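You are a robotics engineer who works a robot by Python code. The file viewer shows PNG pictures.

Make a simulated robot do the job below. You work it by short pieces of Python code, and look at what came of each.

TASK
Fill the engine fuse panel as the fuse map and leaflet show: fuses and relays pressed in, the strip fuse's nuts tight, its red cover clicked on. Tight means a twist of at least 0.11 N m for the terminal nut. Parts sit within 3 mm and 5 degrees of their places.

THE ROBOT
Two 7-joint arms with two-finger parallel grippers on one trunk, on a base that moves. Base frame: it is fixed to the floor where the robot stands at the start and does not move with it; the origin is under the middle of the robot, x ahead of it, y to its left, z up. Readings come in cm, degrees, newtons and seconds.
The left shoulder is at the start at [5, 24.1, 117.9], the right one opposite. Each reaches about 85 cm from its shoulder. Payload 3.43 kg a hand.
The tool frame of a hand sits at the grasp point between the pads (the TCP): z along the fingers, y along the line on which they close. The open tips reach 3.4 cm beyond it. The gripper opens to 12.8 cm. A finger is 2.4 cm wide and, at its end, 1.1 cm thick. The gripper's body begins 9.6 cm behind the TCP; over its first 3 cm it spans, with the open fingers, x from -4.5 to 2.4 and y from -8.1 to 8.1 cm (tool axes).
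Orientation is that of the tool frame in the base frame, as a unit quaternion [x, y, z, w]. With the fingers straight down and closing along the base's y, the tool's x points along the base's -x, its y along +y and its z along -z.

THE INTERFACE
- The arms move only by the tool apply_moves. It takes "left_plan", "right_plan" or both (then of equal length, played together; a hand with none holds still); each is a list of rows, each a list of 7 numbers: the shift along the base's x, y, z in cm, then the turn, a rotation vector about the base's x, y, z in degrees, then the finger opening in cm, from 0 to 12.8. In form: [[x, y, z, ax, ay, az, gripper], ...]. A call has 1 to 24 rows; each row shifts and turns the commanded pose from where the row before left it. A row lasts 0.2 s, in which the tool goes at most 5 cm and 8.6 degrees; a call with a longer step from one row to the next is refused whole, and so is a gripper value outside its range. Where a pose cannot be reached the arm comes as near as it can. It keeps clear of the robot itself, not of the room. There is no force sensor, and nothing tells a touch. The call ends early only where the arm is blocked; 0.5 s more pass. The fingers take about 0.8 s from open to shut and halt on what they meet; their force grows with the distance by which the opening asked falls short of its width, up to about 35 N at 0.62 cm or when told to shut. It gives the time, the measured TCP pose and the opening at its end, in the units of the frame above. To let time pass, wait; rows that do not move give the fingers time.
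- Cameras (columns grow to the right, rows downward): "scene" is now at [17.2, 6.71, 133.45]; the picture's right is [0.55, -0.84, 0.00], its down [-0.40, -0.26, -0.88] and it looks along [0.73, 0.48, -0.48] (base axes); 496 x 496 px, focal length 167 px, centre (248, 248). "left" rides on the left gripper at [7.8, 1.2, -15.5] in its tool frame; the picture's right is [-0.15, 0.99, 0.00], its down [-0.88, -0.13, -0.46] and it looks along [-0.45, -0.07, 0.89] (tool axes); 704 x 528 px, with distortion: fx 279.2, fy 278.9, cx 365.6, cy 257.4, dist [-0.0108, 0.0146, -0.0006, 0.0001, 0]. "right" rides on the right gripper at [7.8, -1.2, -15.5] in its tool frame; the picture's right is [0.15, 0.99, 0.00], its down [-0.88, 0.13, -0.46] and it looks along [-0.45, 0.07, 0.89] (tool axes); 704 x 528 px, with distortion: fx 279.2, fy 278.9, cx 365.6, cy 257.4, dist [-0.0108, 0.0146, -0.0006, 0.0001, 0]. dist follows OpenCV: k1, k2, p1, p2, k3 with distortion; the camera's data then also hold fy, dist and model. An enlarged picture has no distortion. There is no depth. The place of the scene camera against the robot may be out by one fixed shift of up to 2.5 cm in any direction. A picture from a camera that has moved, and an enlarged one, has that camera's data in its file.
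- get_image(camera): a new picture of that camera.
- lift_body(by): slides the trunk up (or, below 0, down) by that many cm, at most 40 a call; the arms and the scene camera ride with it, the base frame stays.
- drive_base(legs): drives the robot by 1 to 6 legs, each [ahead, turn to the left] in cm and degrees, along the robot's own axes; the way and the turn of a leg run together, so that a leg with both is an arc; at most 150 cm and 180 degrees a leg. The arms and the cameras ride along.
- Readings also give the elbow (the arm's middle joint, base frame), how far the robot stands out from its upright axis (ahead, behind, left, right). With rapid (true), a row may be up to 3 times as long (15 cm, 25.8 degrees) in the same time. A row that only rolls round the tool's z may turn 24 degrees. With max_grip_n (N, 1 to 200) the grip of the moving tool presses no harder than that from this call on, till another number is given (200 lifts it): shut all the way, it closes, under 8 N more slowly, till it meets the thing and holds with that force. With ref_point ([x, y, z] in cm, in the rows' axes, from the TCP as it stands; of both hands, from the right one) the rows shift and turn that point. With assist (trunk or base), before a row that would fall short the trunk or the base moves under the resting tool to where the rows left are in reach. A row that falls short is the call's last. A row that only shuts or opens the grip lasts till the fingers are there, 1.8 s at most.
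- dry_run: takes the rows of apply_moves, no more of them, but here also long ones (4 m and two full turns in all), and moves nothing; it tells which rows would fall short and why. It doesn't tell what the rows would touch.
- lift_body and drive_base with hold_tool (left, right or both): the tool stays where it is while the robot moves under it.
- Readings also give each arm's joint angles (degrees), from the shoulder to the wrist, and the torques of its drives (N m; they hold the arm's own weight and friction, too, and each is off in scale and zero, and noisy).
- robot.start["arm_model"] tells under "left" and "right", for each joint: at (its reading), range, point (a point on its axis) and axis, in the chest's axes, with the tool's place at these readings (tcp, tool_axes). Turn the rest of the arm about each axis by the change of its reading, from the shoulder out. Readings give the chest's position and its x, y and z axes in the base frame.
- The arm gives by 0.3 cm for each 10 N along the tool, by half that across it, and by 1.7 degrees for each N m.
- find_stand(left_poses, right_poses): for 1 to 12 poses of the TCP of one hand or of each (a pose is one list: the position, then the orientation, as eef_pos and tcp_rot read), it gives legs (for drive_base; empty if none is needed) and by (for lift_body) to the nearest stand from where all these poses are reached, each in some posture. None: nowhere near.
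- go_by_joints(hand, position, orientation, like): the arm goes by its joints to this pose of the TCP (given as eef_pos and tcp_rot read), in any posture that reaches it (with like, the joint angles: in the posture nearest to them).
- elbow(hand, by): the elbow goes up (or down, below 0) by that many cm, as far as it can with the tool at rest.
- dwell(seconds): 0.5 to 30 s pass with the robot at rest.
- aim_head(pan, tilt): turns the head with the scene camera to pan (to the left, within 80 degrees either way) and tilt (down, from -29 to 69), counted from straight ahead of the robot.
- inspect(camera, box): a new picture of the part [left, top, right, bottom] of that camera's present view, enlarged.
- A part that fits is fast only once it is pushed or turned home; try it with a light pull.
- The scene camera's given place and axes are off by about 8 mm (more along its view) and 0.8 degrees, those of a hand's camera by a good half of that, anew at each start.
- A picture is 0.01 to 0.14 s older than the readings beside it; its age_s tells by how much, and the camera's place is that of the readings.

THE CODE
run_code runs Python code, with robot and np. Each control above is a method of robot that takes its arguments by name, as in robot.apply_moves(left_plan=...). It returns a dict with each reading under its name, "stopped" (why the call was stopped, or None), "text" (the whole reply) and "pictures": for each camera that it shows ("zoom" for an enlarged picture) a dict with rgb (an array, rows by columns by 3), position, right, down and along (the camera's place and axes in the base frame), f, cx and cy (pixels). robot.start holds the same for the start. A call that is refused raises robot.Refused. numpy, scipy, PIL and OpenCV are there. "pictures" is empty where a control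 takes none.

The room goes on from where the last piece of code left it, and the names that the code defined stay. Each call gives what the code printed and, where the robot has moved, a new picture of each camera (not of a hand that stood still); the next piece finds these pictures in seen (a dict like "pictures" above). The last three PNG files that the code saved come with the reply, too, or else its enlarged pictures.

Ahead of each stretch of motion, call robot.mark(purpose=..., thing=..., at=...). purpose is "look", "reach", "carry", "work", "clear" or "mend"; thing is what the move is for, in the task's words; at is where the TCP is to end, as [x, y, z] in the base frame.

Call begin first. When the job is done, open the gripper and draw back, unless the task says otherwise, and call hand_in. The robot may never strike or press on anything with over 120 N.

Request:
begin()

```text
The code runs in /workdir/runs/start0.
clock: 0.0
left_eef_pos: [33.85, 49.01, 117.85]
left_tcp_rot: [0.001, 1.0, 0.0, 0.0]
left_width: 12.81
left_joint angles: [8.2, 121.6, 6.0, 93.3, 122.8, -101.5, 6.1]
left_joint torques: [4.73, 10.34, 5.99, -2.99, -0.02, -0.03, 0.0]
left_elbow: [4.59, 50.52, 134.49]
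right_eef_pos: [36.61, 7.01, 117.22]
right_tcp_rot: [0.001, 1.0, 0.0, 0.0]
right_width: 12.79
right_joint angles: [116.2, -1.3, -77.6, 78.1, 114.1, -105.7, 85.6]
right_joint torques: [12.29, 2.73, 4.59, -2.35, -0.03, -0.12, -0.04]
right_elbow: [32.5, -21.49, 131.99]
trunk travel left (down, up): [-35.0, 5.1]
robot x, y, heading: [0.39, 0.02, 0.2]
stands out: [41.1, 28.0, 57.1, 29.3]
chest position: [0.03, -0.03, 117.86]
chest axes: [[1.0, 0.0, 0.0], [0.0, 1.0, 0.0], [0.0, 0.0, 1.0]]
head pan, tilt: [33.4, 28.5]
at 0 s; pictures: scene, right, left
```

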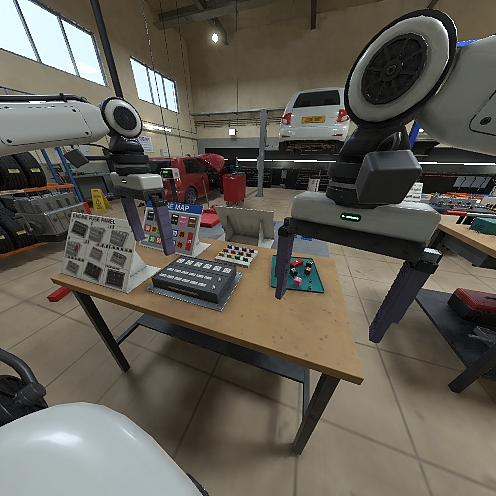

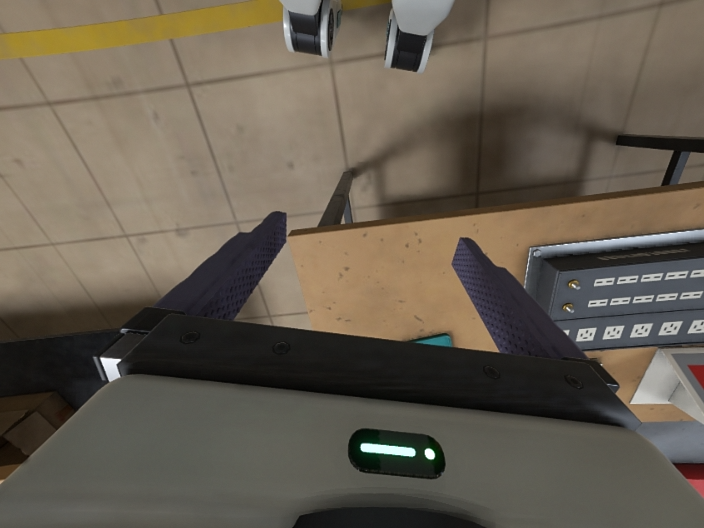

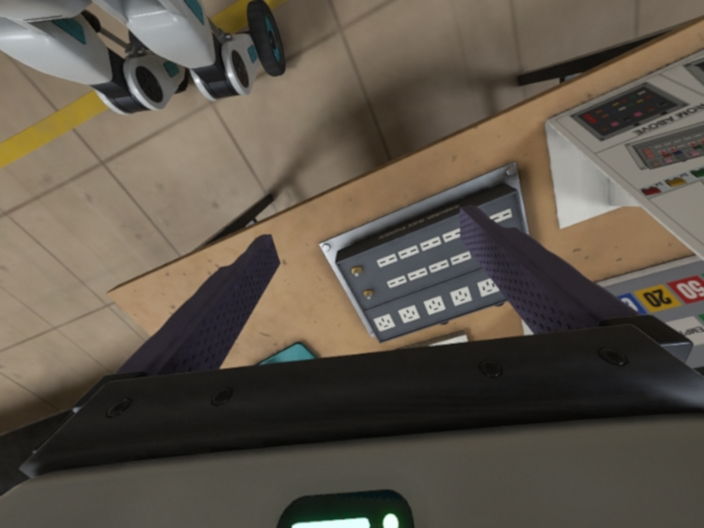

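```python
from PIL import Image
import cv2
def save(p,name,scale=1):
    im=Image.fromarray(np.asarray(p['rgb']).astype(np.uint8))
    if scale!=1: im=im.resize((int(im.width*scale),int(im.height*scale)),Image.LANCZOS)
    im.save(name)
print(robot.start.keys())
print({k:(v if k!='rgb' else v.shape) for k,v in robot.start['pictures']['scene'].items()})
print({k:(v if k!='rgb' else v.shape) for k,v in robot.start['pictures']['left'].items()})
print(robot.start['arm_model'])
for i,b in enumerate([[55,205,155,305],[130,190,215,275],[205,220,335,310]]):
    r=robot.inspect(camera='scene',box=b)
    p=r['pictures']['zoom']; print(r['text']); print(p['rgb'].shape)
    save(p,f'z{i}.png')
```

```text
dict_keys(['stopped', 'text', 'clock', 'left_eef_pos', 'left_tcp_rot', 'left_width', 'left_joint angles', 'left_joint torques', 'left_elbow', 'right_eef_pos', 'right_tcp_rot', 'right_width', 'right_joint angles', 'right_joint torques', 'right_elbow', 'trunk travel left (down, up)', 'robot x, y, heading', 'stands out', 'chest position', 'chest axes', 'head pan, tilt', 'pictures', 'arm_model'])
{'position': array([ 17.2 ,   6.71, 133.45]), 'right': array([ 0.5498, -0.8353,  0.    ]), 'down': array([-0.3987, -0.2625, -0.8787]), 'along': array([ 0.734 ,  0.4831, -0.4774]), 'f': 167.1, 'cx': 248.0, 'cy': 248.0, 'age_s': 0.08, 'rgb': (496, 496, 3)}
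{'position': array([ 26.05,  50.15, 133.31]), 'right': array([ 0.1454,  0.9894, -0.0015]), 'down': array([ 0.8803, -0.1287,  0.4567]), 'along': array([ 0.4516, -0.0677, -0.8897]), 'f': 279.2, 'cx': 365.6, 'cy': 257.4, 'fy': 278.9, 'dist': array([-0.0108,  0.0146, -0.0006,  0.0001,  0.    ]), 'model': 'radial', 'age_s': 0.082, 'rgb': (528, 704, 3)}
{'left': {'at': [8.21, 121.58, 5.99, 93.33, 122.81, -101.5, 6.13], 'range': [[-66.0, 170.0], [-23.0, 147.0], [-147.0, 147.0], [2.0, 144.0], [-164.0, 164.0], [-115.0, 115.0], [-172.0, 172.0]], 'point': [[5.0, 17.68, 0.0], [5.0, 24.12, 0.0], [4.3, 32.04, 4.82], [4.62, 50.41, 16.53], [13.94, 51.11, 19.51], [33.82, 48.99, 23.58], [33.82, 48.99, 18.08]], 'axis': [[0.0, -1.0, 0.0], [0.9898, 0.0, 0.1428], [0.0748, -0.8519, -0.5183], [0.2243, 0.5208, -0.8236], [-0.9743, 0.1041, -0.1996], [-0.1062, -0.9943, 0.0002], [-0.0002, 0.0002, 1.0]], 'slides': [False, False, False, False, False, False, False], 'tcp': [33.82, 48.98, -0.02], 'tool_axes': [[-1.0, -0.0005, -0.0002], [-0.0005, 1.0, -0.0002], [0.0002, -0.0002, -1.0]]}, 'right': {'at': [116.16, -1.28, -77.61, 78.05, 114.12, -105.67, 85.59], 'range': [[-66.0, 170.0], [-23.0, 147.0], [-147.0, 147.0], [2.0, 144.0], [-164.0, 164.0], [-115.0, 115.0], [-172.0, 172.0]], 'point': [[5.0, -17.67, 0.0], [5.0, -24.11, 0.0], [13.35, -23.91, 4.1], [32.59, -21.47, 14.03], [35.1, -12.61, 17.41], [36.61, 6.97, 22.93], [36.61, 6.97, 17.43]], 'axis': [[0.0, -1.0, 0.0], [0.4409, 0.0, -0.8975], [0.8973, 0.0224, 0.4408], [-0.4263, -0.2146, 0.8787], [0.074, 0.9599, 0.2703], [0.997, -0.0768, 0.0], [0.0, 0.0001, -1.0]], 'slides': [False, False, False, False, False, False, False], 'tcp': [36.61, 6.97, -0.67], 'tool_axes': [[-1.0, 0.0, 0.0], [0.0, 1.0, 0.0001], [0.0, 0.0001, -1.0]]}}
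4.96 times; it has an f, cx and cy of its own
(496, 496, 3)
5.83 times; it has an f, cx and cy of its own
(496, 496, 3)
3.82 times; it has an f, cx and cy of its own
(496, 496, 3)
at 0 s; pictures: z0.png, z1.png, z2.png
```

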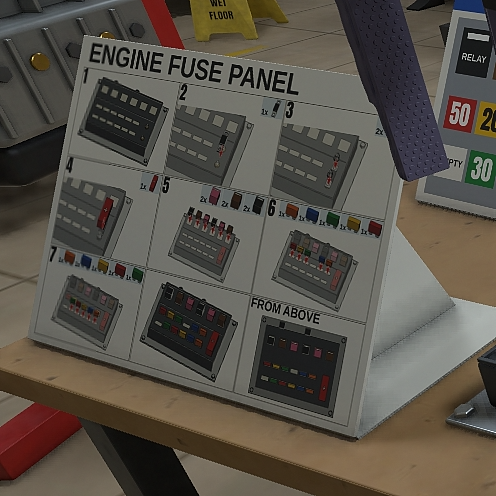

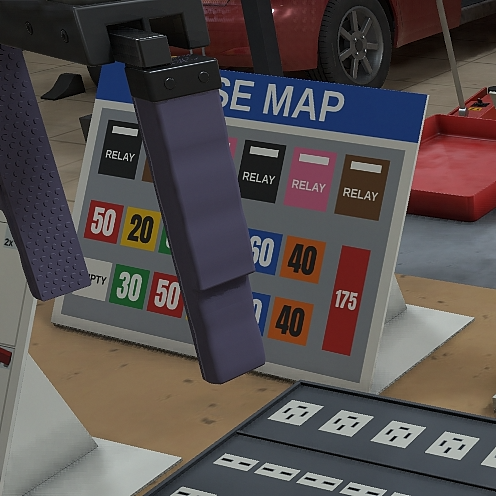

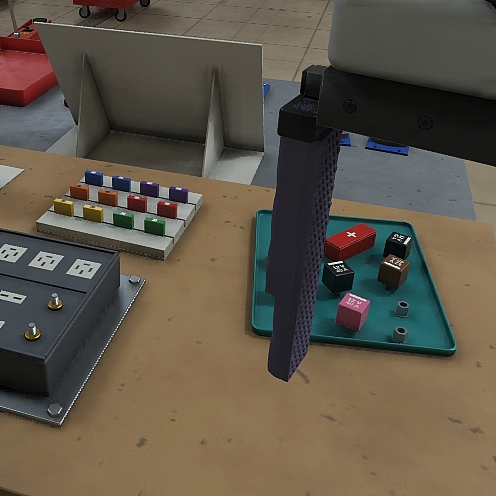

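```python
for i,b in enumerate([[65,212,110,257],[92,216,137,261],[58,245,133,295]]):
    r=robot.inspect(camera='scene',box=b)
    p=r['pictures']['zoom']; print(r['text']); print(p['rgb'].shape)
    save(p,f'z{i}.png',2)
```

```text
11.02 times; it has an f, cx and cy of its own
(496, 496, 3)
11.02 times; it has an f, cx and cy of its own
(496, 496, 3)
6.61 times; it has an f, cx and cy of its own
(496, 496, 3)
at 0 s; pictures: z0.png, z1.png, z2.png
```

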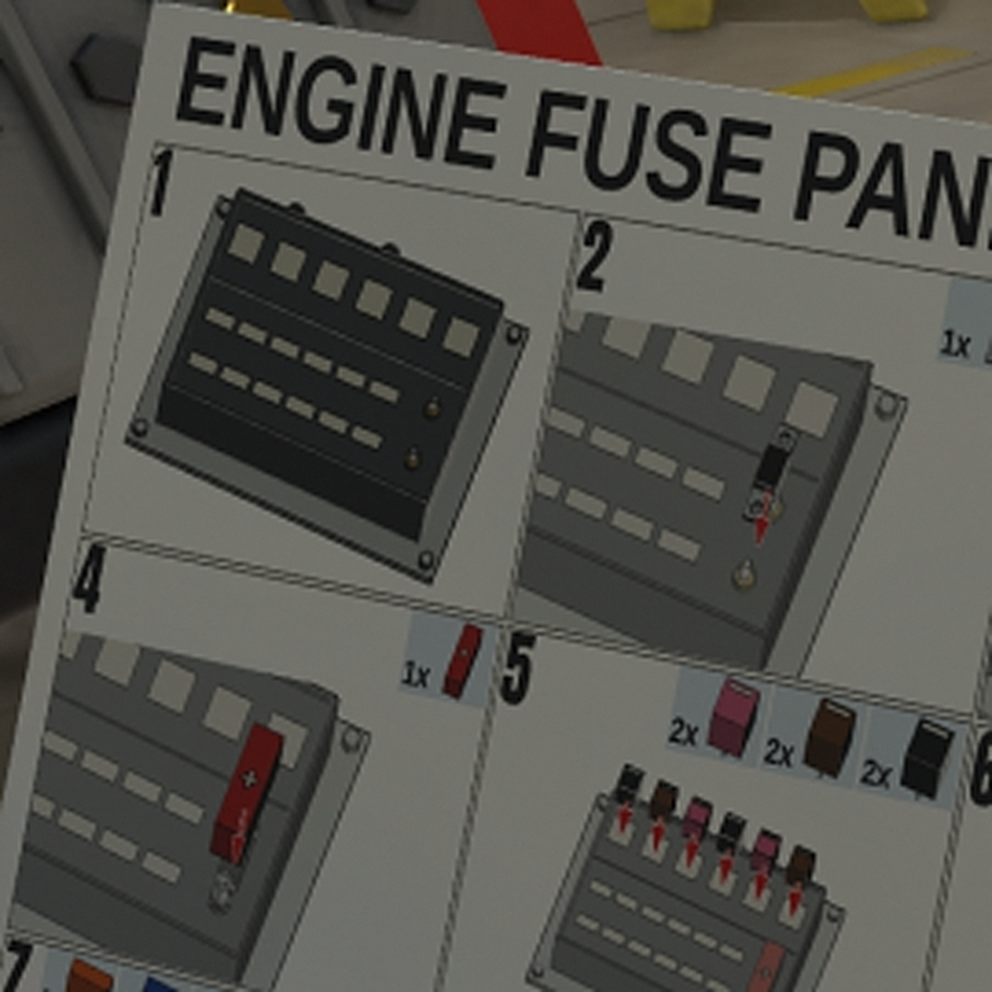

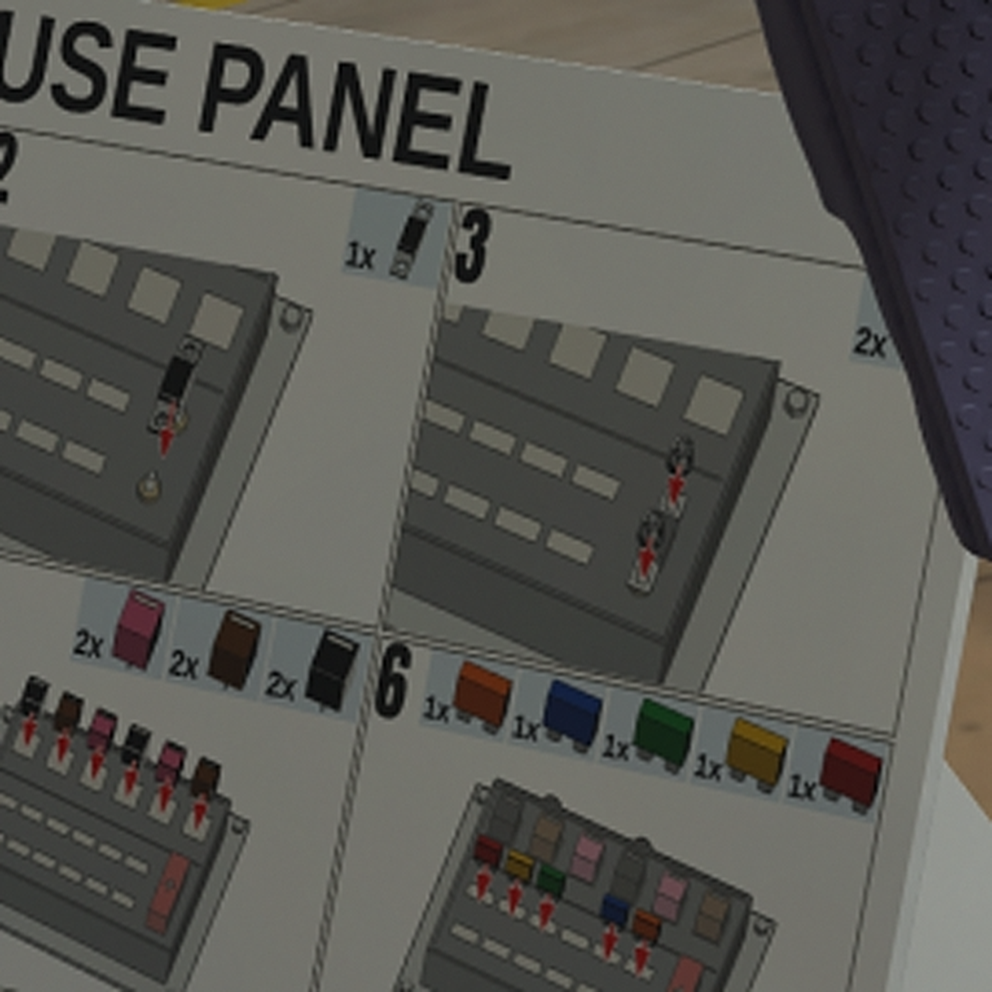

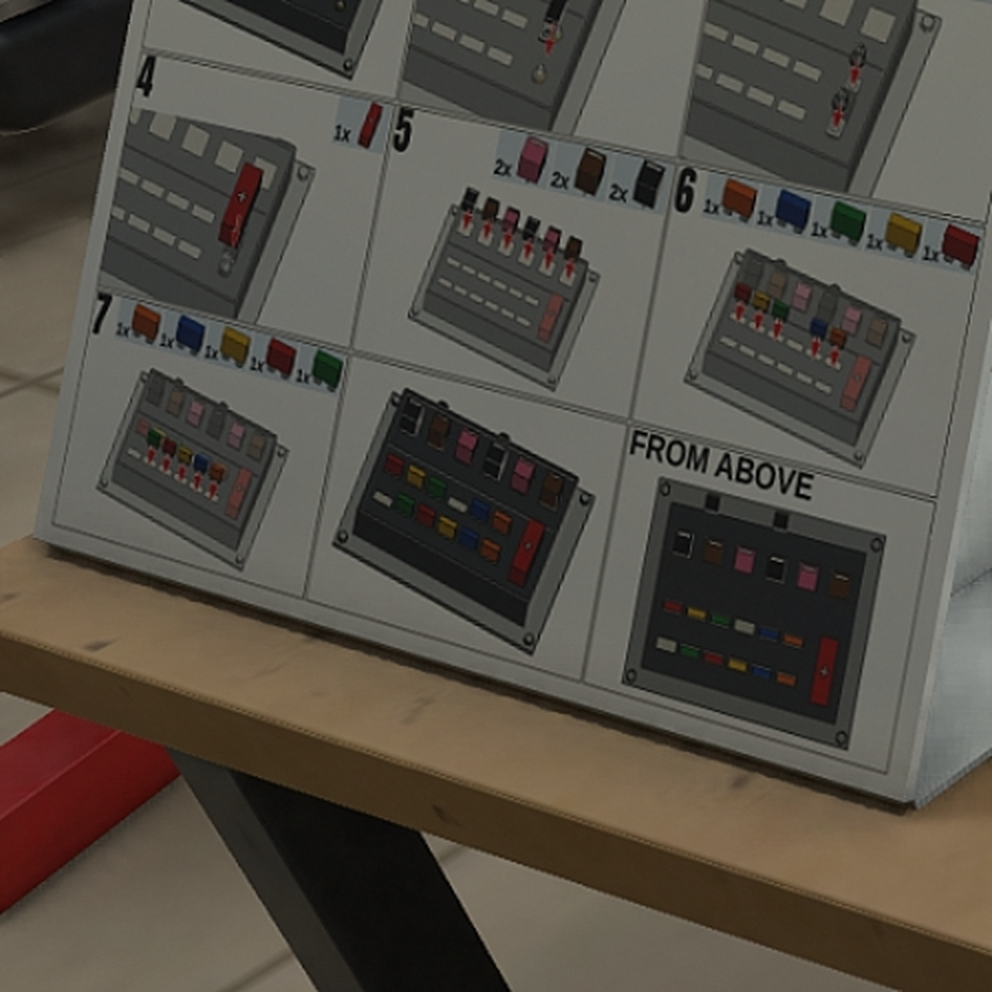

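```python
Z={}
for i,(c,b) in enumerate([('left',[305,150,545,350]),('right',[504,210,704,370]),('scene',[140,240,250,320])]):
    r=robot.inspect(camera=c,box=b)
    p=r['pictures']['zoom']; print(r['text']); print({k:(v if k!='rgb' else v.shape) for k,v in p.items()})
    Z[c]=p
    save(p,f'z{i}.png',2)
```

```text
2.62 times; it has an f, cx and cy of its own
{'position': array([ 26.05,  50.15, 133.31]), 'right': array([ 0.1454,  0.9894, -0.0015]), 'down': array([ 0.8803, -0.1287,  0.4567]), 'along': array([ 0.4516, -0.0677, -0.8897]), 'f': 730.5, 'cx': 196.1, 'cy': 281.5, 'age_s': 0.082, 'rgb': (525, 704, 3)}
3.27 times; it has an f, cx and cy of its own
{'position': array([ 28.82,   5.8 , 132.78]), 'right': array([-0.1462,  0.9892, -0.0015]), 'down': array([0.8799, 0.1308, 0.4567]), 'along': array([ 0.452 ,  0.0654, -0.8896]), 'f': 912.5, 'cx': -419.5, 'cy': 155.2, 'age_s': 0.084, 'rgb': (525, 704, 3)}
4.51 times; it has an f, cx and cy of its own
{'position': array([ 17.2 ,   6.71, 133.45]), 'right': array([ 0.5498, -0.8353,  0.    ]), 'down': array([-0.3987, -0.2625, -0.8787]), 'along': array([ 0.734 ,  0.4831, -0.4774]), 'f': 753.4, 'cx': 487.0, 'cy': 103.7, 'age_s': 0.08, 'rgb': (496, 496, 3)}
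at 0 s; pictures: z0.png, z1.png, z2.png
```

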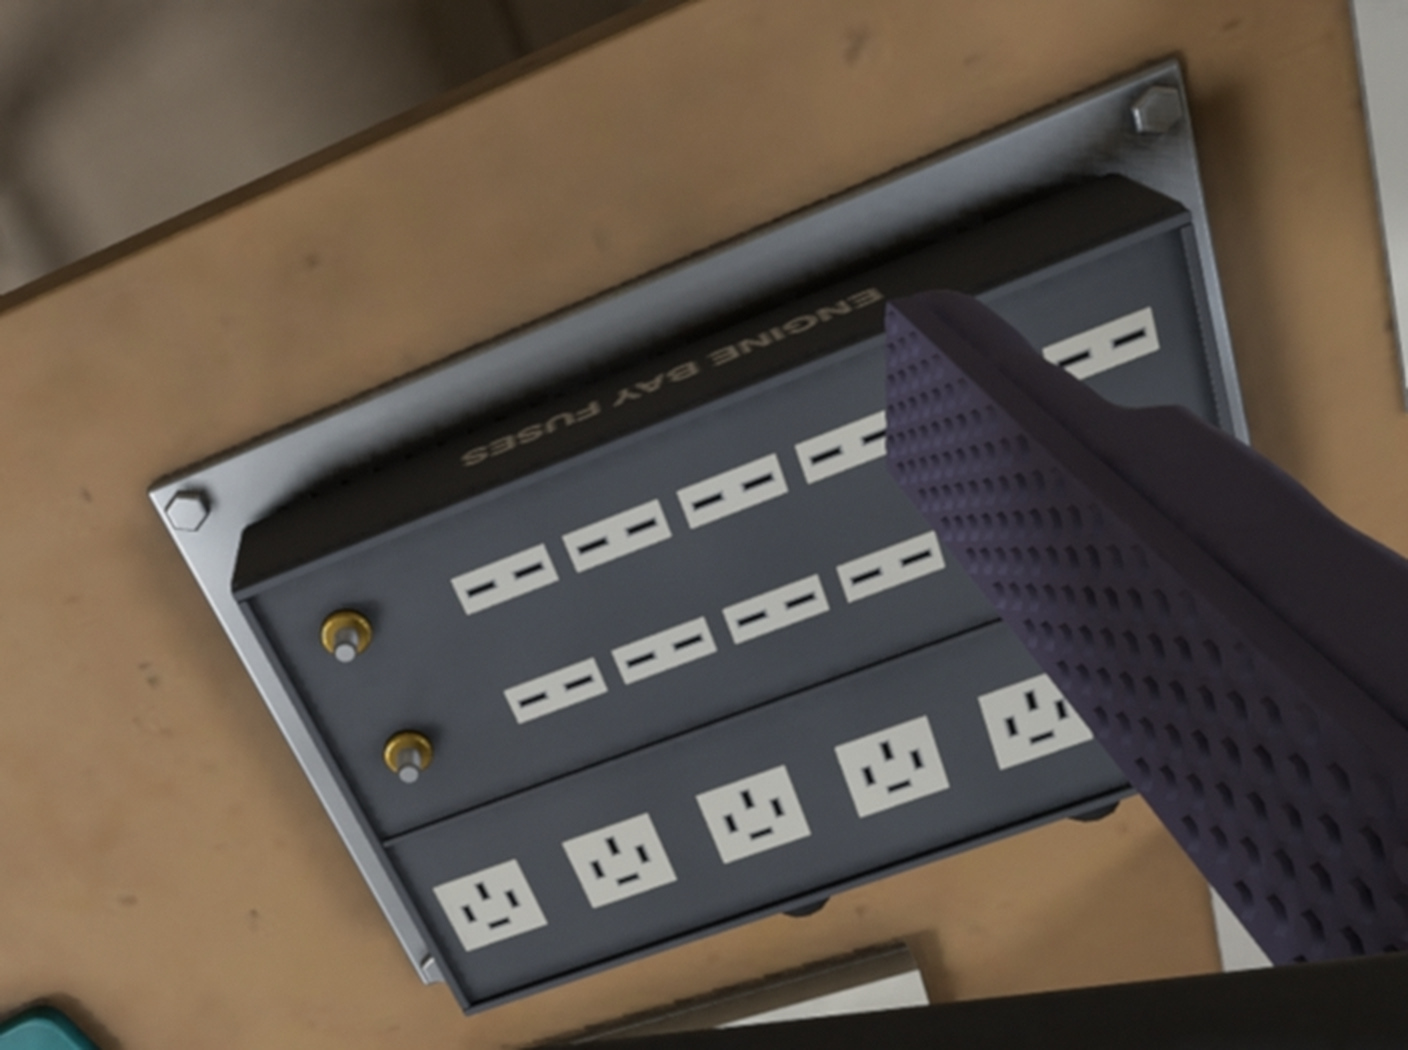

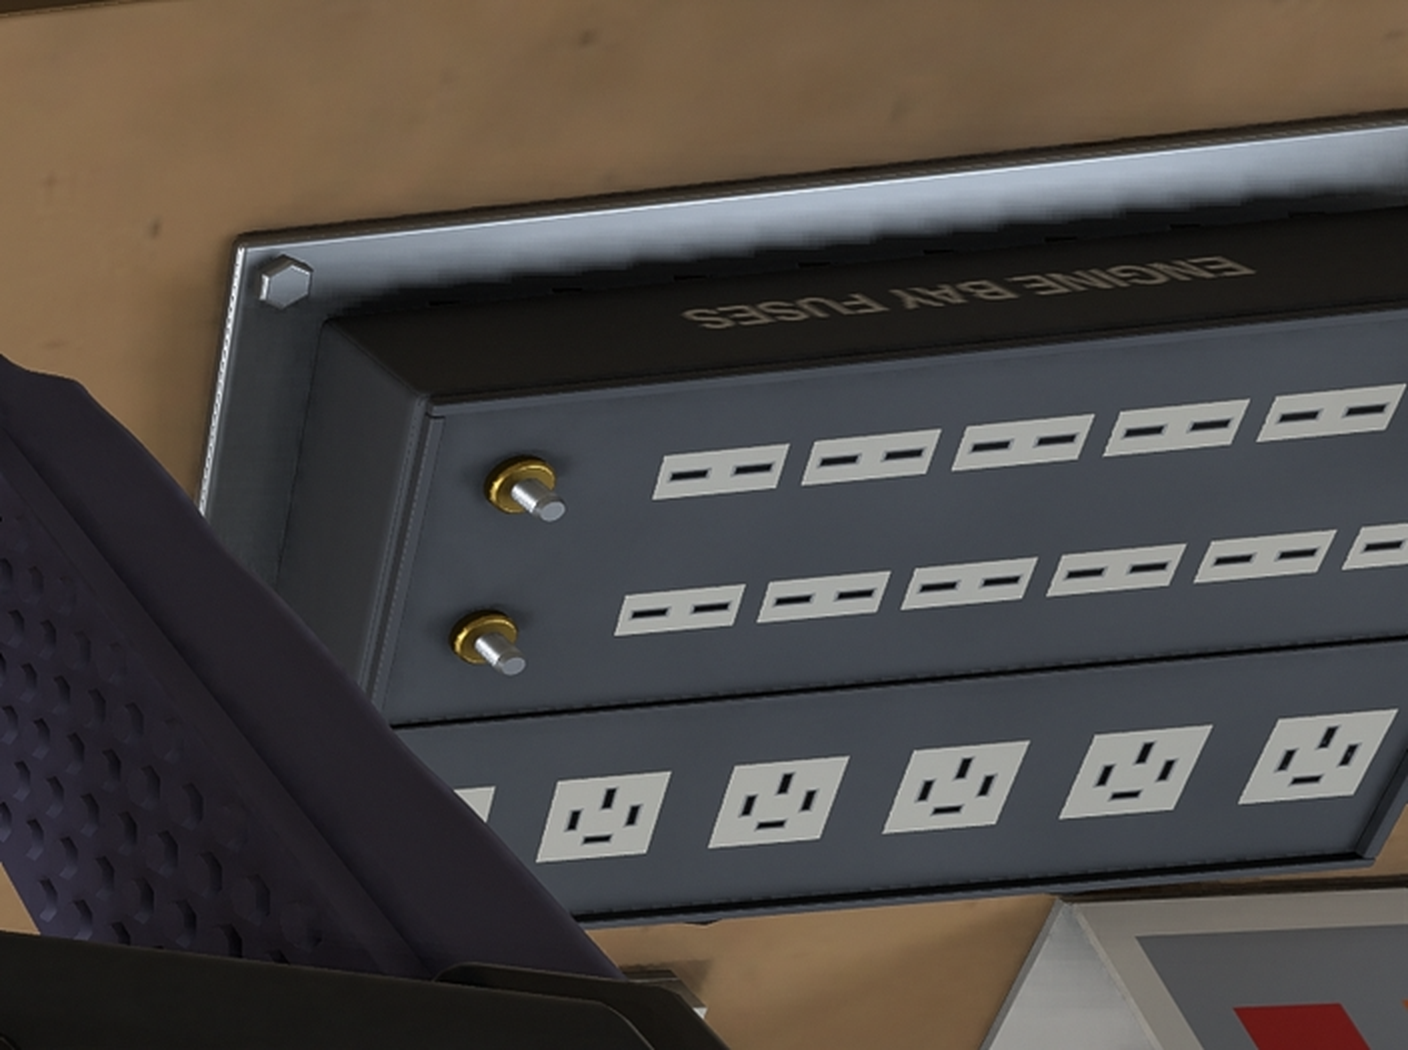

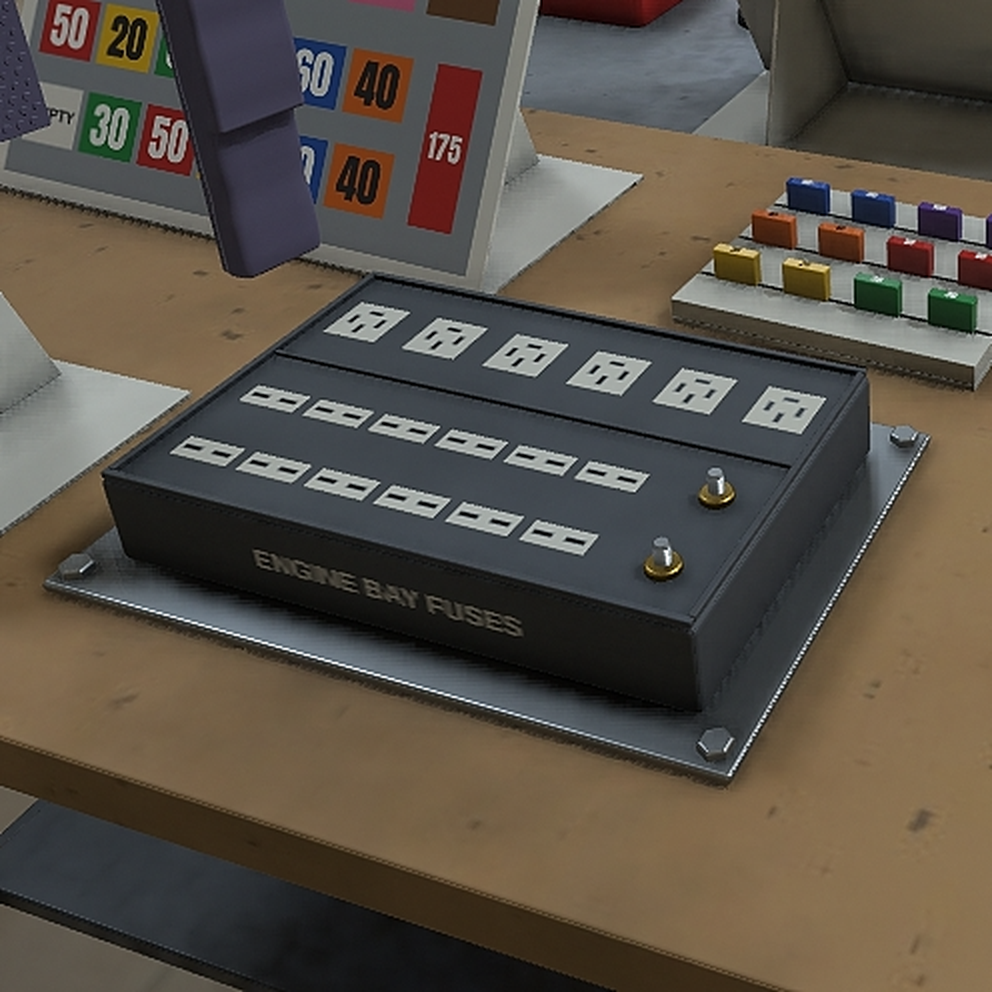

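```python
from scipy.spatial.transform import Rotation as Rot
np.set_printoptions(precision=3,suppress=True,linewidth=160)
def ray(p,u,v):
    if 'dist' in p and p.get('dist') is not None:
        K=np.array([[p['f'],0,p['cx']],[0,p.get('fy',p['f']),p['cy']],[0,0,1.]])
        x,y=cv2.undistortPoints(np.array([[[u,v]]],float),K,np.array(p['dist'],float))[0,0]
    else:
        x=(u-p['cx'])/p['f']; y=(v-p['cy'])/p['f']
    d=x*np.array(p['right'])+y*np.array(p['down'])+np.array(p['along'])
    return np.array(p['position'],float),d/np.linalg.norm(d)
def tri(obs):
    A=np.zeros((3,3));b=np.zeros(3);rs=[ray(*o) for o in obs]
    for o,d in rs:
        M=np.eye(3)-np.outer(d,d);A+=M;b+=M@o
    X=np.linalg.solve(A,b)
    return X,[round(float(np.linalg.norm(np.cross(X-o,d))),2) for o,d in rs]
def onz(p,u,v,z):
    o,d=ray(p,u,v);return o+d*(z-o[2])/d[2]
def proj(p,X):
    X=np.atleast_2d(X)-np.array(p['position'])
    c=np.stack([X@p['right'],X@p['down'],X@p['along']],1)
    if 'dist' in p and p.get('dist') is not None:
        K=np.array([[p['f'],0,p['cx']],[0,p.get('fy',p['f']),p['cy']],[0,0,1.]])
        return cv2.projectPoints(c,np.zeros(3),np.zeros(3),K,np.array(p['dist'],float))[0][:,0]
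    return np.stack([c[:,0]/c[:,2]*p['f']+p['cx'],c[:,1]/c[:,2]*p['f']+p['cy']],1)
L,R,S=Z['left'],Z['right'],Z['scene']
pts={'studF':((345,651),(551,510),(660,542)),'studB':((409,773),(513,665),(714,472)),
'f6':((505,579),(721,471),(560,538)),'f5':((617,536),(871,457),(484,519)),'f4':((732,490),(1023,442),(412,501)),
'm6':((555,691),(680,610),(612,476)),'r5':((619,861),(604,816),(695,391)),'r3':((891,766),(956,787),(526,355)),
'bolt':((186,511),(286,284),(715,741))}
for k,(a,b,c) in pts.items():
    print(k,tri([(L,a[0]/2,a[1]/2),(R,b[0]/2,b[1]/2)]),tri([(L,a[0]/2,a[1]/2),(R,b[0]/2,b[1]/2),(S,c[0]/2,c[1]/2)]))
P0=robot.start['pictures']
print('corner',tri([(P0['left'],108,292),(P0['right'],287,234),(P0['scene'],363,378)]))
```

```text
studF (array([49.421, 45.135, 93.066]), [0.03, 0.03]) (array([49.967, 44.864, 92.094]), [0.15, 0.94, 1.05])
studB (array([54.272, 46.505, 93.159]), [0.02, 0.02]) (array([54.894, 46.277, 92.058]), [0.2, 1.0, 1.12])
f6 (array([48.388, 50.495, 91.546]), [0.03, 0.03]) (array([49.033, 50.307, 90.412]), [0.21, 1.05, 1.2])
f5 (array([47.393, 54.197, 91.524]), [0.05, 0.05]) (array([48.059, 54.096, 90.361]), [0.24, 1.05, 1.23])
f4 (array([46.352, 57.892, 91.505]), [0.08, 0.08]) (array([47.066, 57.87 , 90.3  ]), [0.32, 1.08, 1.3])
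m6 (array([52.755, 51.683, 91.655]), [0.0, 0.0]) (array([53.459, 51.55 , 90.441]), [0.19, 1.07, 1.21])
r5 (array([60.022, 53.251, 91.793]), [0.07, 0.07]) (array([60.859, 53.187, 90.42 ]), [0.33, 1.13, 1.32])
r3 (array([57.424, 62.837, 91.728]), [0.01, 0.01]) (array([58.411, 63.032, 90.218]), [0.26, 1.23, 1.44])
bolt (array([46.414, 39.861, 87.36 ]), [0.08, 0.08]) (array([46.836, 39.533, 86.497]), [0.17, 0.82, 0.92])
corner (array([49.633, -5.266, 86.864]), [0.25, 0.06, 0.21])
at 0 s; pictures: none, as the robot has not moved
```

```python
from scipy.optimize import least_squares
Xs=[];us=[]
for k,(a,b,c) in pts.items():
    Xs.append(tri([(L,a[0]/2,a[1]/2),(R,b[0]/2,b[1]/2)])[0]);us.append(np.array(c)/2)
Xs=np.array(Xs);us=np.array(us)
def adj(p,x):
    q=dict(p);Rm=Rot.from_rotvec(np.radians(x[3:6])).as_matrix()
    q['position']=np.array(p['position'])+x[:3]
    for k in('right','down','along'):q[k]=Rm@np.array(p[k])
    return q
def res(x):
    return np.r_[((proj(adj(S,x),Xs)-us)/1.0).ravel(),(proj(adj(P0['scene'],x),[49.63,-5.27,86.86])[0]-[363,378])/1.0,x[:3]/1.5,x[3:]/0.8]
o=least_squares(res,np.zeros(6));print(o.x,o.fun)
sx=o.x
S0=adj(P0['scene'],sx)
th=np.radians(15.2);A_=np.array([np.cos(th),np.sin(th),0]);B_=np.array([-np.sin(th),np.cos(th),0])
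def ab(X):return np.array([X@A_,X@B_,X[2]])
def zz(u,v):return 205+u/3.815,  220-20+v/3.815
for k,(u,v,z) in {'tray FL':(252,333,87.5),'tray FR':(456,352,87.5),'tray BL':(257,209,87.5),'tray BR':(408,221,87.5),'rack FL':(37,221,88.5),'rack FR':(165,251,88.5),'rack BR':(203,193,88.5),'blue':(93,173,90.5),'purp':(178,188,90.5),'yel':(64,201,90.5),'nut1':(400,329,88),'nut2':(402,303,88),'cover':(351,235,89),'black':(399,238,90),'stand3 L':(76,152,87),'stand3 R':(252,184,87)}.items():
    X=onz(S0,*zz(u,v),z);print(k,X,ab(X))
for k,(u,v,z) in {'tbl FL':(51,279,86.8),'tbl FR':(363,378,86.8),'tbl BR':(333,259,86.8),'leaf L':(61,273,86.8),'leaf R':(127,293,86.8),'map L':(139,246,86.8),'map R':(192,257,86.8),'leg FR foot':(297,453,0),'leg FL foot':(126,371,0)}.items():
    X=onz(S0,u,v,z);print(k,X,ab(X))
for i,(c,b) in enumerate([('right',[250,0,480,100]),('left',[0,0,320,130]),('scene',[262,245,332,300])]):
    r=robot.inspect(camera=c,box=b)
    p=r['pictures']['zoom']
    save(p,f'z{i}.png',1 if i<2 else 2)
```

```text
[-2.022 -0.377  1.536  0.478 -1.06   0.543] [ 0.316  0.347  0.437 -0.345 -0.739 -0.151  0.112  0.376 -0.217  0.96   0.001 -0.2    0.168 -0.955 -0.036  0.071  0.063 -0.371 -0.379  0.483 -1.348 -0.251
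  1.024  0.598 -1.325  0.679]
tray FL [66.759 28.981 87.5  ] [72.022 10.463 87.5  ]
tray FR [76.314  9.433 87.5  ] [ 76.118 -10.905  87.5  ]
tray BL [92.257 41.084 87.5  ] [99.801 15.458 87.5  ]
tray BR [101.46   21.284  87.5  ] [103.491  -6.062  87.5  ]
rack FL [69.925 64.678 88.5  ] [84.437 44.082 88.5  ]
rack FR [73.755 45.348 88.5  ] [83.064 24.424 88.5  ]
rack BR [90.439 49.478 88.5  ] [100.248  24.035  88.5  ]
blue [83.199 65.246 90.5  ] [97.396 41.15  90.5  ]
purp [86.455 51.526 90.5  ] [96.94  27.055 90.5  ]
yel [73.853 62.911 90.5  ] [87.764 41.347 90.5  ]
nut1 [76.068 15.389 88.   ] [77.441 -5.094 88.   ]
nut2 [80.89 16.51 88.  ] [82.389 -5.276 88.   ]
cover [90.578 26.208 89.   ] [94.281  1.542 89.   ]
black [91.777 20.274 90.   ] [93.882 -4.498 90.   ]
stand3 L [93.414 77.858 87.   ] [110.56   50.642  87.   ]
stand3 R [100.052  45.84   87.   ] [108.57   18.004  87.   ]
tbl FL [ 15.953 115.58   86.8  ] [ 45.699 107.354  86.8  ]
tbl FR [49.85  -5.358 86.8  ] [ 46.701 -18.241  86.8  ]
tbl BR [108.165  11.438  86.8  ] [107.38  -17.322  86.8  ]
leaf L [ 19.794 118.195  86.8  ] [ 50.091 108.87   86.8  ]
leaf R [31.114 76.79  86.8  ] [50.159 65.946 86.8  ]
map L [ 55.631 117.238  86.8  ] [84.424 98.551 86.8  ]
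map R [65.452 78.164 86.8  ] [83.656 58.268 86.8  ]
leg FR foot [53.149  0.497 -0.   ] [ 51.42  -13.456  -0.   ]
leg FL foot [ 21.378 116.361   0.   ] [ 51.139 106.685   0.   ]
at 0 s; pictures: z0.png, z1.png, z2.png
```

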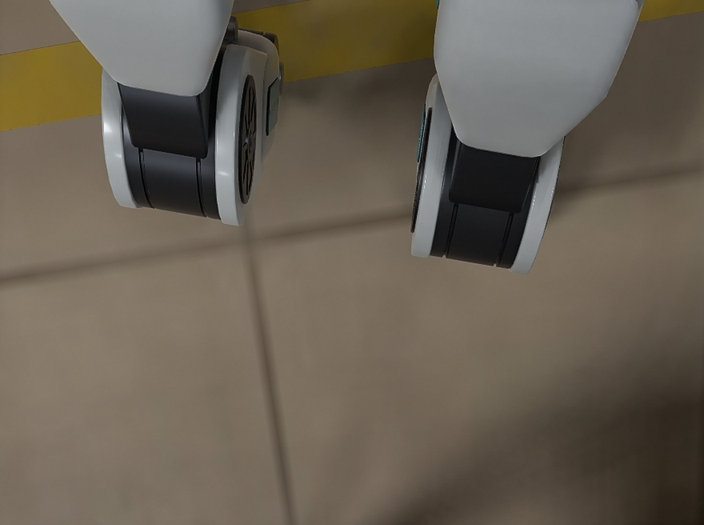

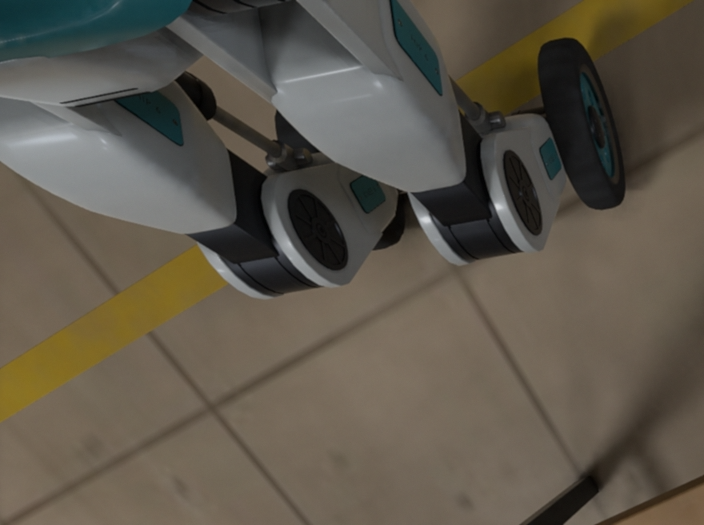

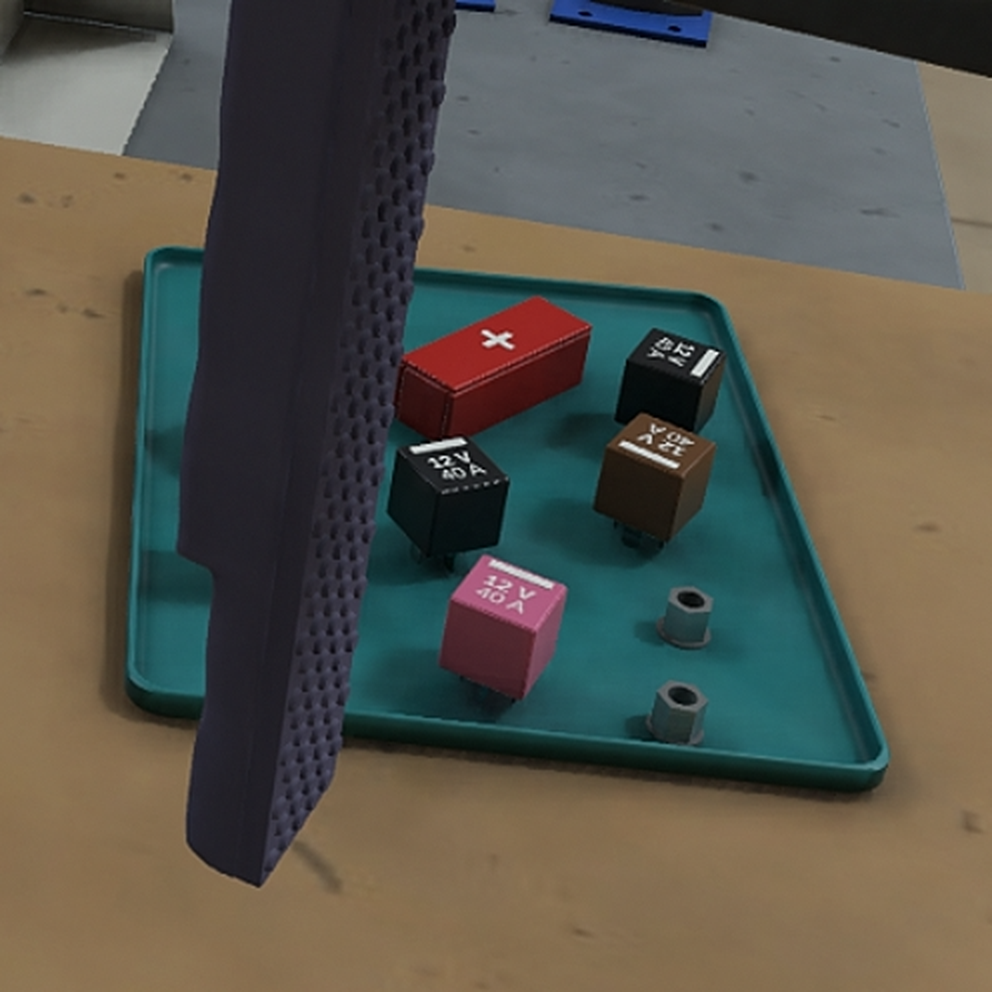

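```python
print('kneeR',tri([(P0['right'],308,54),(P0['left'],128,110)]))
print('kneeL',tri([(P0['right'],404,69),(P0['left'],218,97)]))
def W(a,b,z): return a*A_+b*B_+np.array([0,0,z])
Rdown=Rot.from_quat([0,1,0,0])
def Ryaw(deg): return Rot.from_euler('z',deg,degrees=True)*Rdown
def pose(a,b,z,yaw): return list(W(a,b,z))+list(Ryaw(15.2+yaw).as_quat())
rp=[pose(95,2,92,0),pose(94,-5,92,0),pose(77,-5,92,0),pose(97,12,92,0),pose(59.5,31,95,0),pose(64.5,31,95,90),pose(72,31,96,0),pose(72,56,96,0)]
lp=[pose(97,41,92,90),pose(88,27,92,90),pose(59.5,55,96,90),pose(59.5,36,96,90)]
print(robot.find_stand(right_poses=rp)['text'])
print(robot.find_stand(right_poses=rp,left_poses=lp)['text'])
print(robot.find_stand(right_poses=rp+lp)['text'])
for i,(c,b) in enumerate([('scene',[90,290,350,470]),('scene',[205,195,285,275])]):
    r=robot.inspect(camera=c,box=b)
    p=r['pictures']['zoom']
    save(p,f'z{i}.png',2)
```

```text
kneeR (array([17.418, -9.572, 52.79 ]), [0.95, 0.95])
kneeL (array([17.237, 13.459, 51.485]), [0.53, 0.53])
legs: [[0.0, 45.0], [31.82, 0.0], [0.0, 45.0]]
by: -20.0
legs: None
by: None
legs: [[0.0, 45.0], [31.82, 0.0], [0.0, 45.0]]
by: -20.0
at 0 s; pictures: scene, z0.png, z1.png
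```

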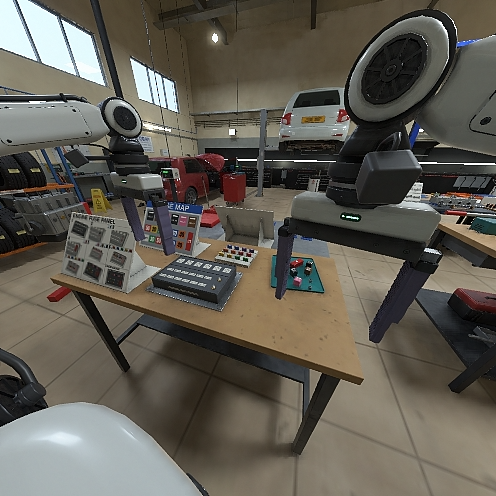

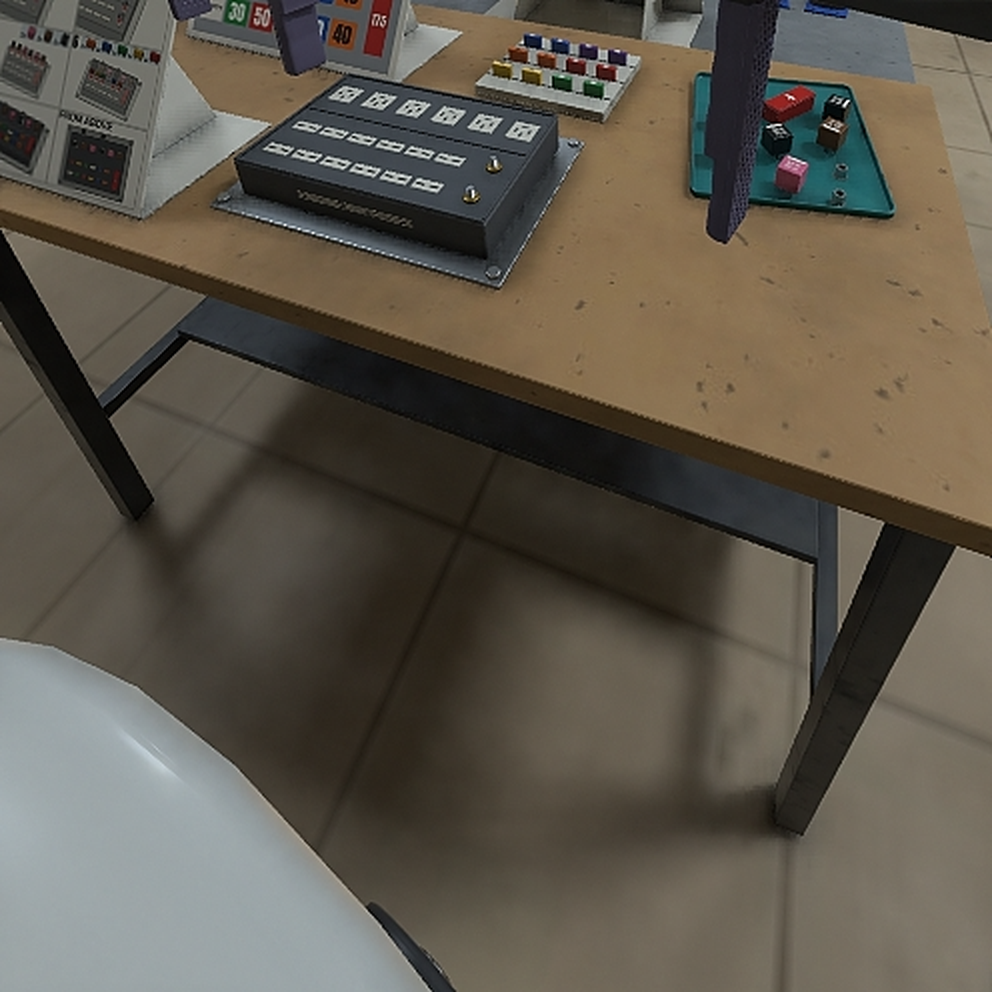

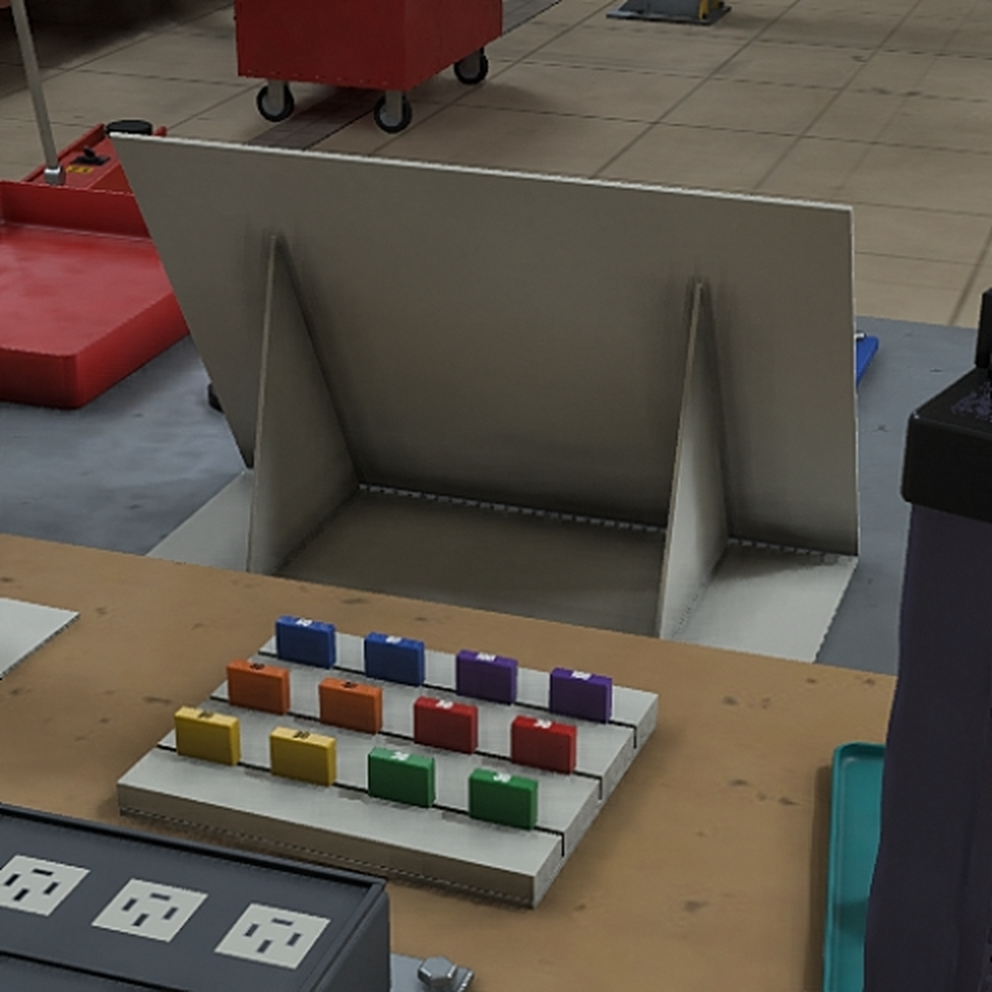

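```python
def stand_of(r):
    if r.get('legs') is None: return None
    x,y,h=0.39,0.02,0.2
    for d,t in r['legs']:
        if abs(t)<1e-6: x+=d*np.cos(np.radians(h));y+=d*np.sin(np.radians(h))
        else: h+=t
    return np.round(ab(np.array([x,y,0]))[:2],1),round(h-15.2,1),r['by']
for a in (85,95,100,105,110,120):
    for b in (10,40):
        r=robot.find_stand(right_poses=[pose(a,b,92,0)]); print(a,b,stand_of(r))
AM=robot.start['arm_model']
def fk(hand,q,full=False):
    m=AM[hand];Rm=np.eye(3);t=np.zeros(3);P=[];Ax=[]
    for i in range(7):
        ax=np.array(m['axis'][i],float);ax/=np.linalg.norm(ax);p=np.array(m['point'][i])
        P.append(Rm@p+t);Ax.append(Rm@ax)
        Ri=Rot.from_rotvec(ax*np.radians(q[i]-m['at'][i])).as_matrix()
        t=t+Rm@(p-Ri@p);Rm=Rm@Ri
    X=Rm@np.array(m['tcp'])+t;Rt=Rm@np.array(m['tool_axes']).T
    return (X,Rt,np.array(P),np.array(Ax)) if full else (X,Rt)
q=np.array(AM['right']['at'])
for e in (2,10,20,30,40,60,120,135,144):
    q2=q.copy();q2[3]=e;P=fk('right',q2,True)[2];print(e,np.linalg.norm(P[5]-P[1]))
```

```text
85 10 (array([31.8, 30.3]), 0.0, 0.0)
85 40 (array([28.4, 46.8]), 15.0, 0.0)
95 10 (array([26. ,  8.6]), 75.0, -10.0)
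95 40 (array([24.6, 32.3]), 75.0, 0.0)
100 10 (array([26. ,  8.6]), 75.0, -10.0)
100 40 (array([24.6, 32.3]), 75.0, 0.0)
105 10 (array([26. ,  8.6]), 75.0, -10.0)
105 40 (array([24.6, 32.3]), 75.0, 0.0)
110 10 None
110 40 None
120 10 None
120 40 None
2 61.064657052257914
10 61.120048101463325
20 60.77076454156834
30 59.95910443708919
40 58.69125021199624
60 54.828993557981924
120 33.96935622202861
135 27.048145280886178
144 22.666789438717085
at 0 s; pictures: scene
```

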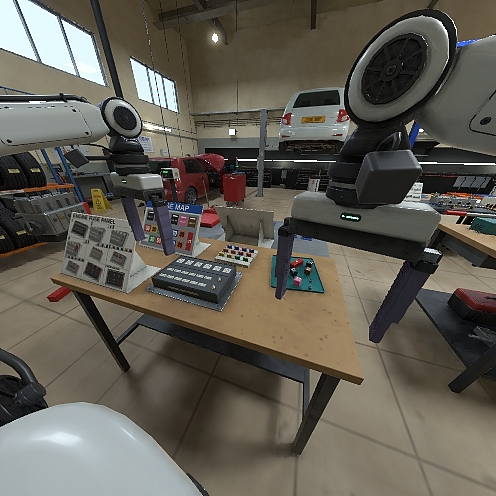

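```python
import time
t0=time.time();res_={}
for b in range(-10,75,7):
    for a in (88,92,96,102,107):
        for hand in ('right','left'):
            if time.time()-t0>100: break
            r=robot.find_stand(**{hand+'_poses':[pose(a,b,92,0)]}); s=stand_of(r)
            if s: res_.setdefault((s[1],s[2]),set()).add(tuple(s[0]))
for k in sorted(res_): print(k,sorted([(float(a),float(b)) for a,b in res_[k]],reverse=True))
print(time.time()-t0, b)
```

```text
(-75.0, -20.0) [(28.4, 46.8)]
(-75.0, 0.0) [(25.1, 63.2), (24.6, 32.3), (23.1, 55.9)]
(-45.0, -10.0) [(26.0, 8.6)]
(-45.0, 0.0) [(25.1, 63.2), (24.6, 32.3), (23.1, 55.9), (22.6, 25.0), (20.2, -13.1)]
(-30.0, 0.0) [(28.8, -38.8), (26.5, 39.5), (26.0, 8.6)]
(-15.0, 0.0) [(88.7, -47.1), (65.1, -48.5), (57.8, -46.6), (48.6, -51.8), (41.4, -49.9), (29.9, 23.1), (28.4, 46.8), (27.9, 15.8)]
(0.0, 0.0) [(88.7, -47.1), (34.3, 68.5), (33.8, 37.5)]
(15.0, 0.0) [(30.4, 54.0), (29.9, 23.1), (28.4, 46.8)]
(45.0, -10.0) [(26.0, 8.6)]
(45.0, 0.0) [(25.1, 63.2), (24.6, 32.3), (23.1, 55.9), (22.6, 25.0)]
(75.0, -20.0) [(27.9, 15.8)]
(75.0, -10.0) [(26.0, 8.6)]
(75.0, 0.0) [(65.1, -48.5), (57.8, -46.6), (25.1, 63.2), (24.6, 32.3), (23.1, 55.9), (22.6, 25.0)]
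74.47442412376404 74
at 0 s; pictures: scene
```

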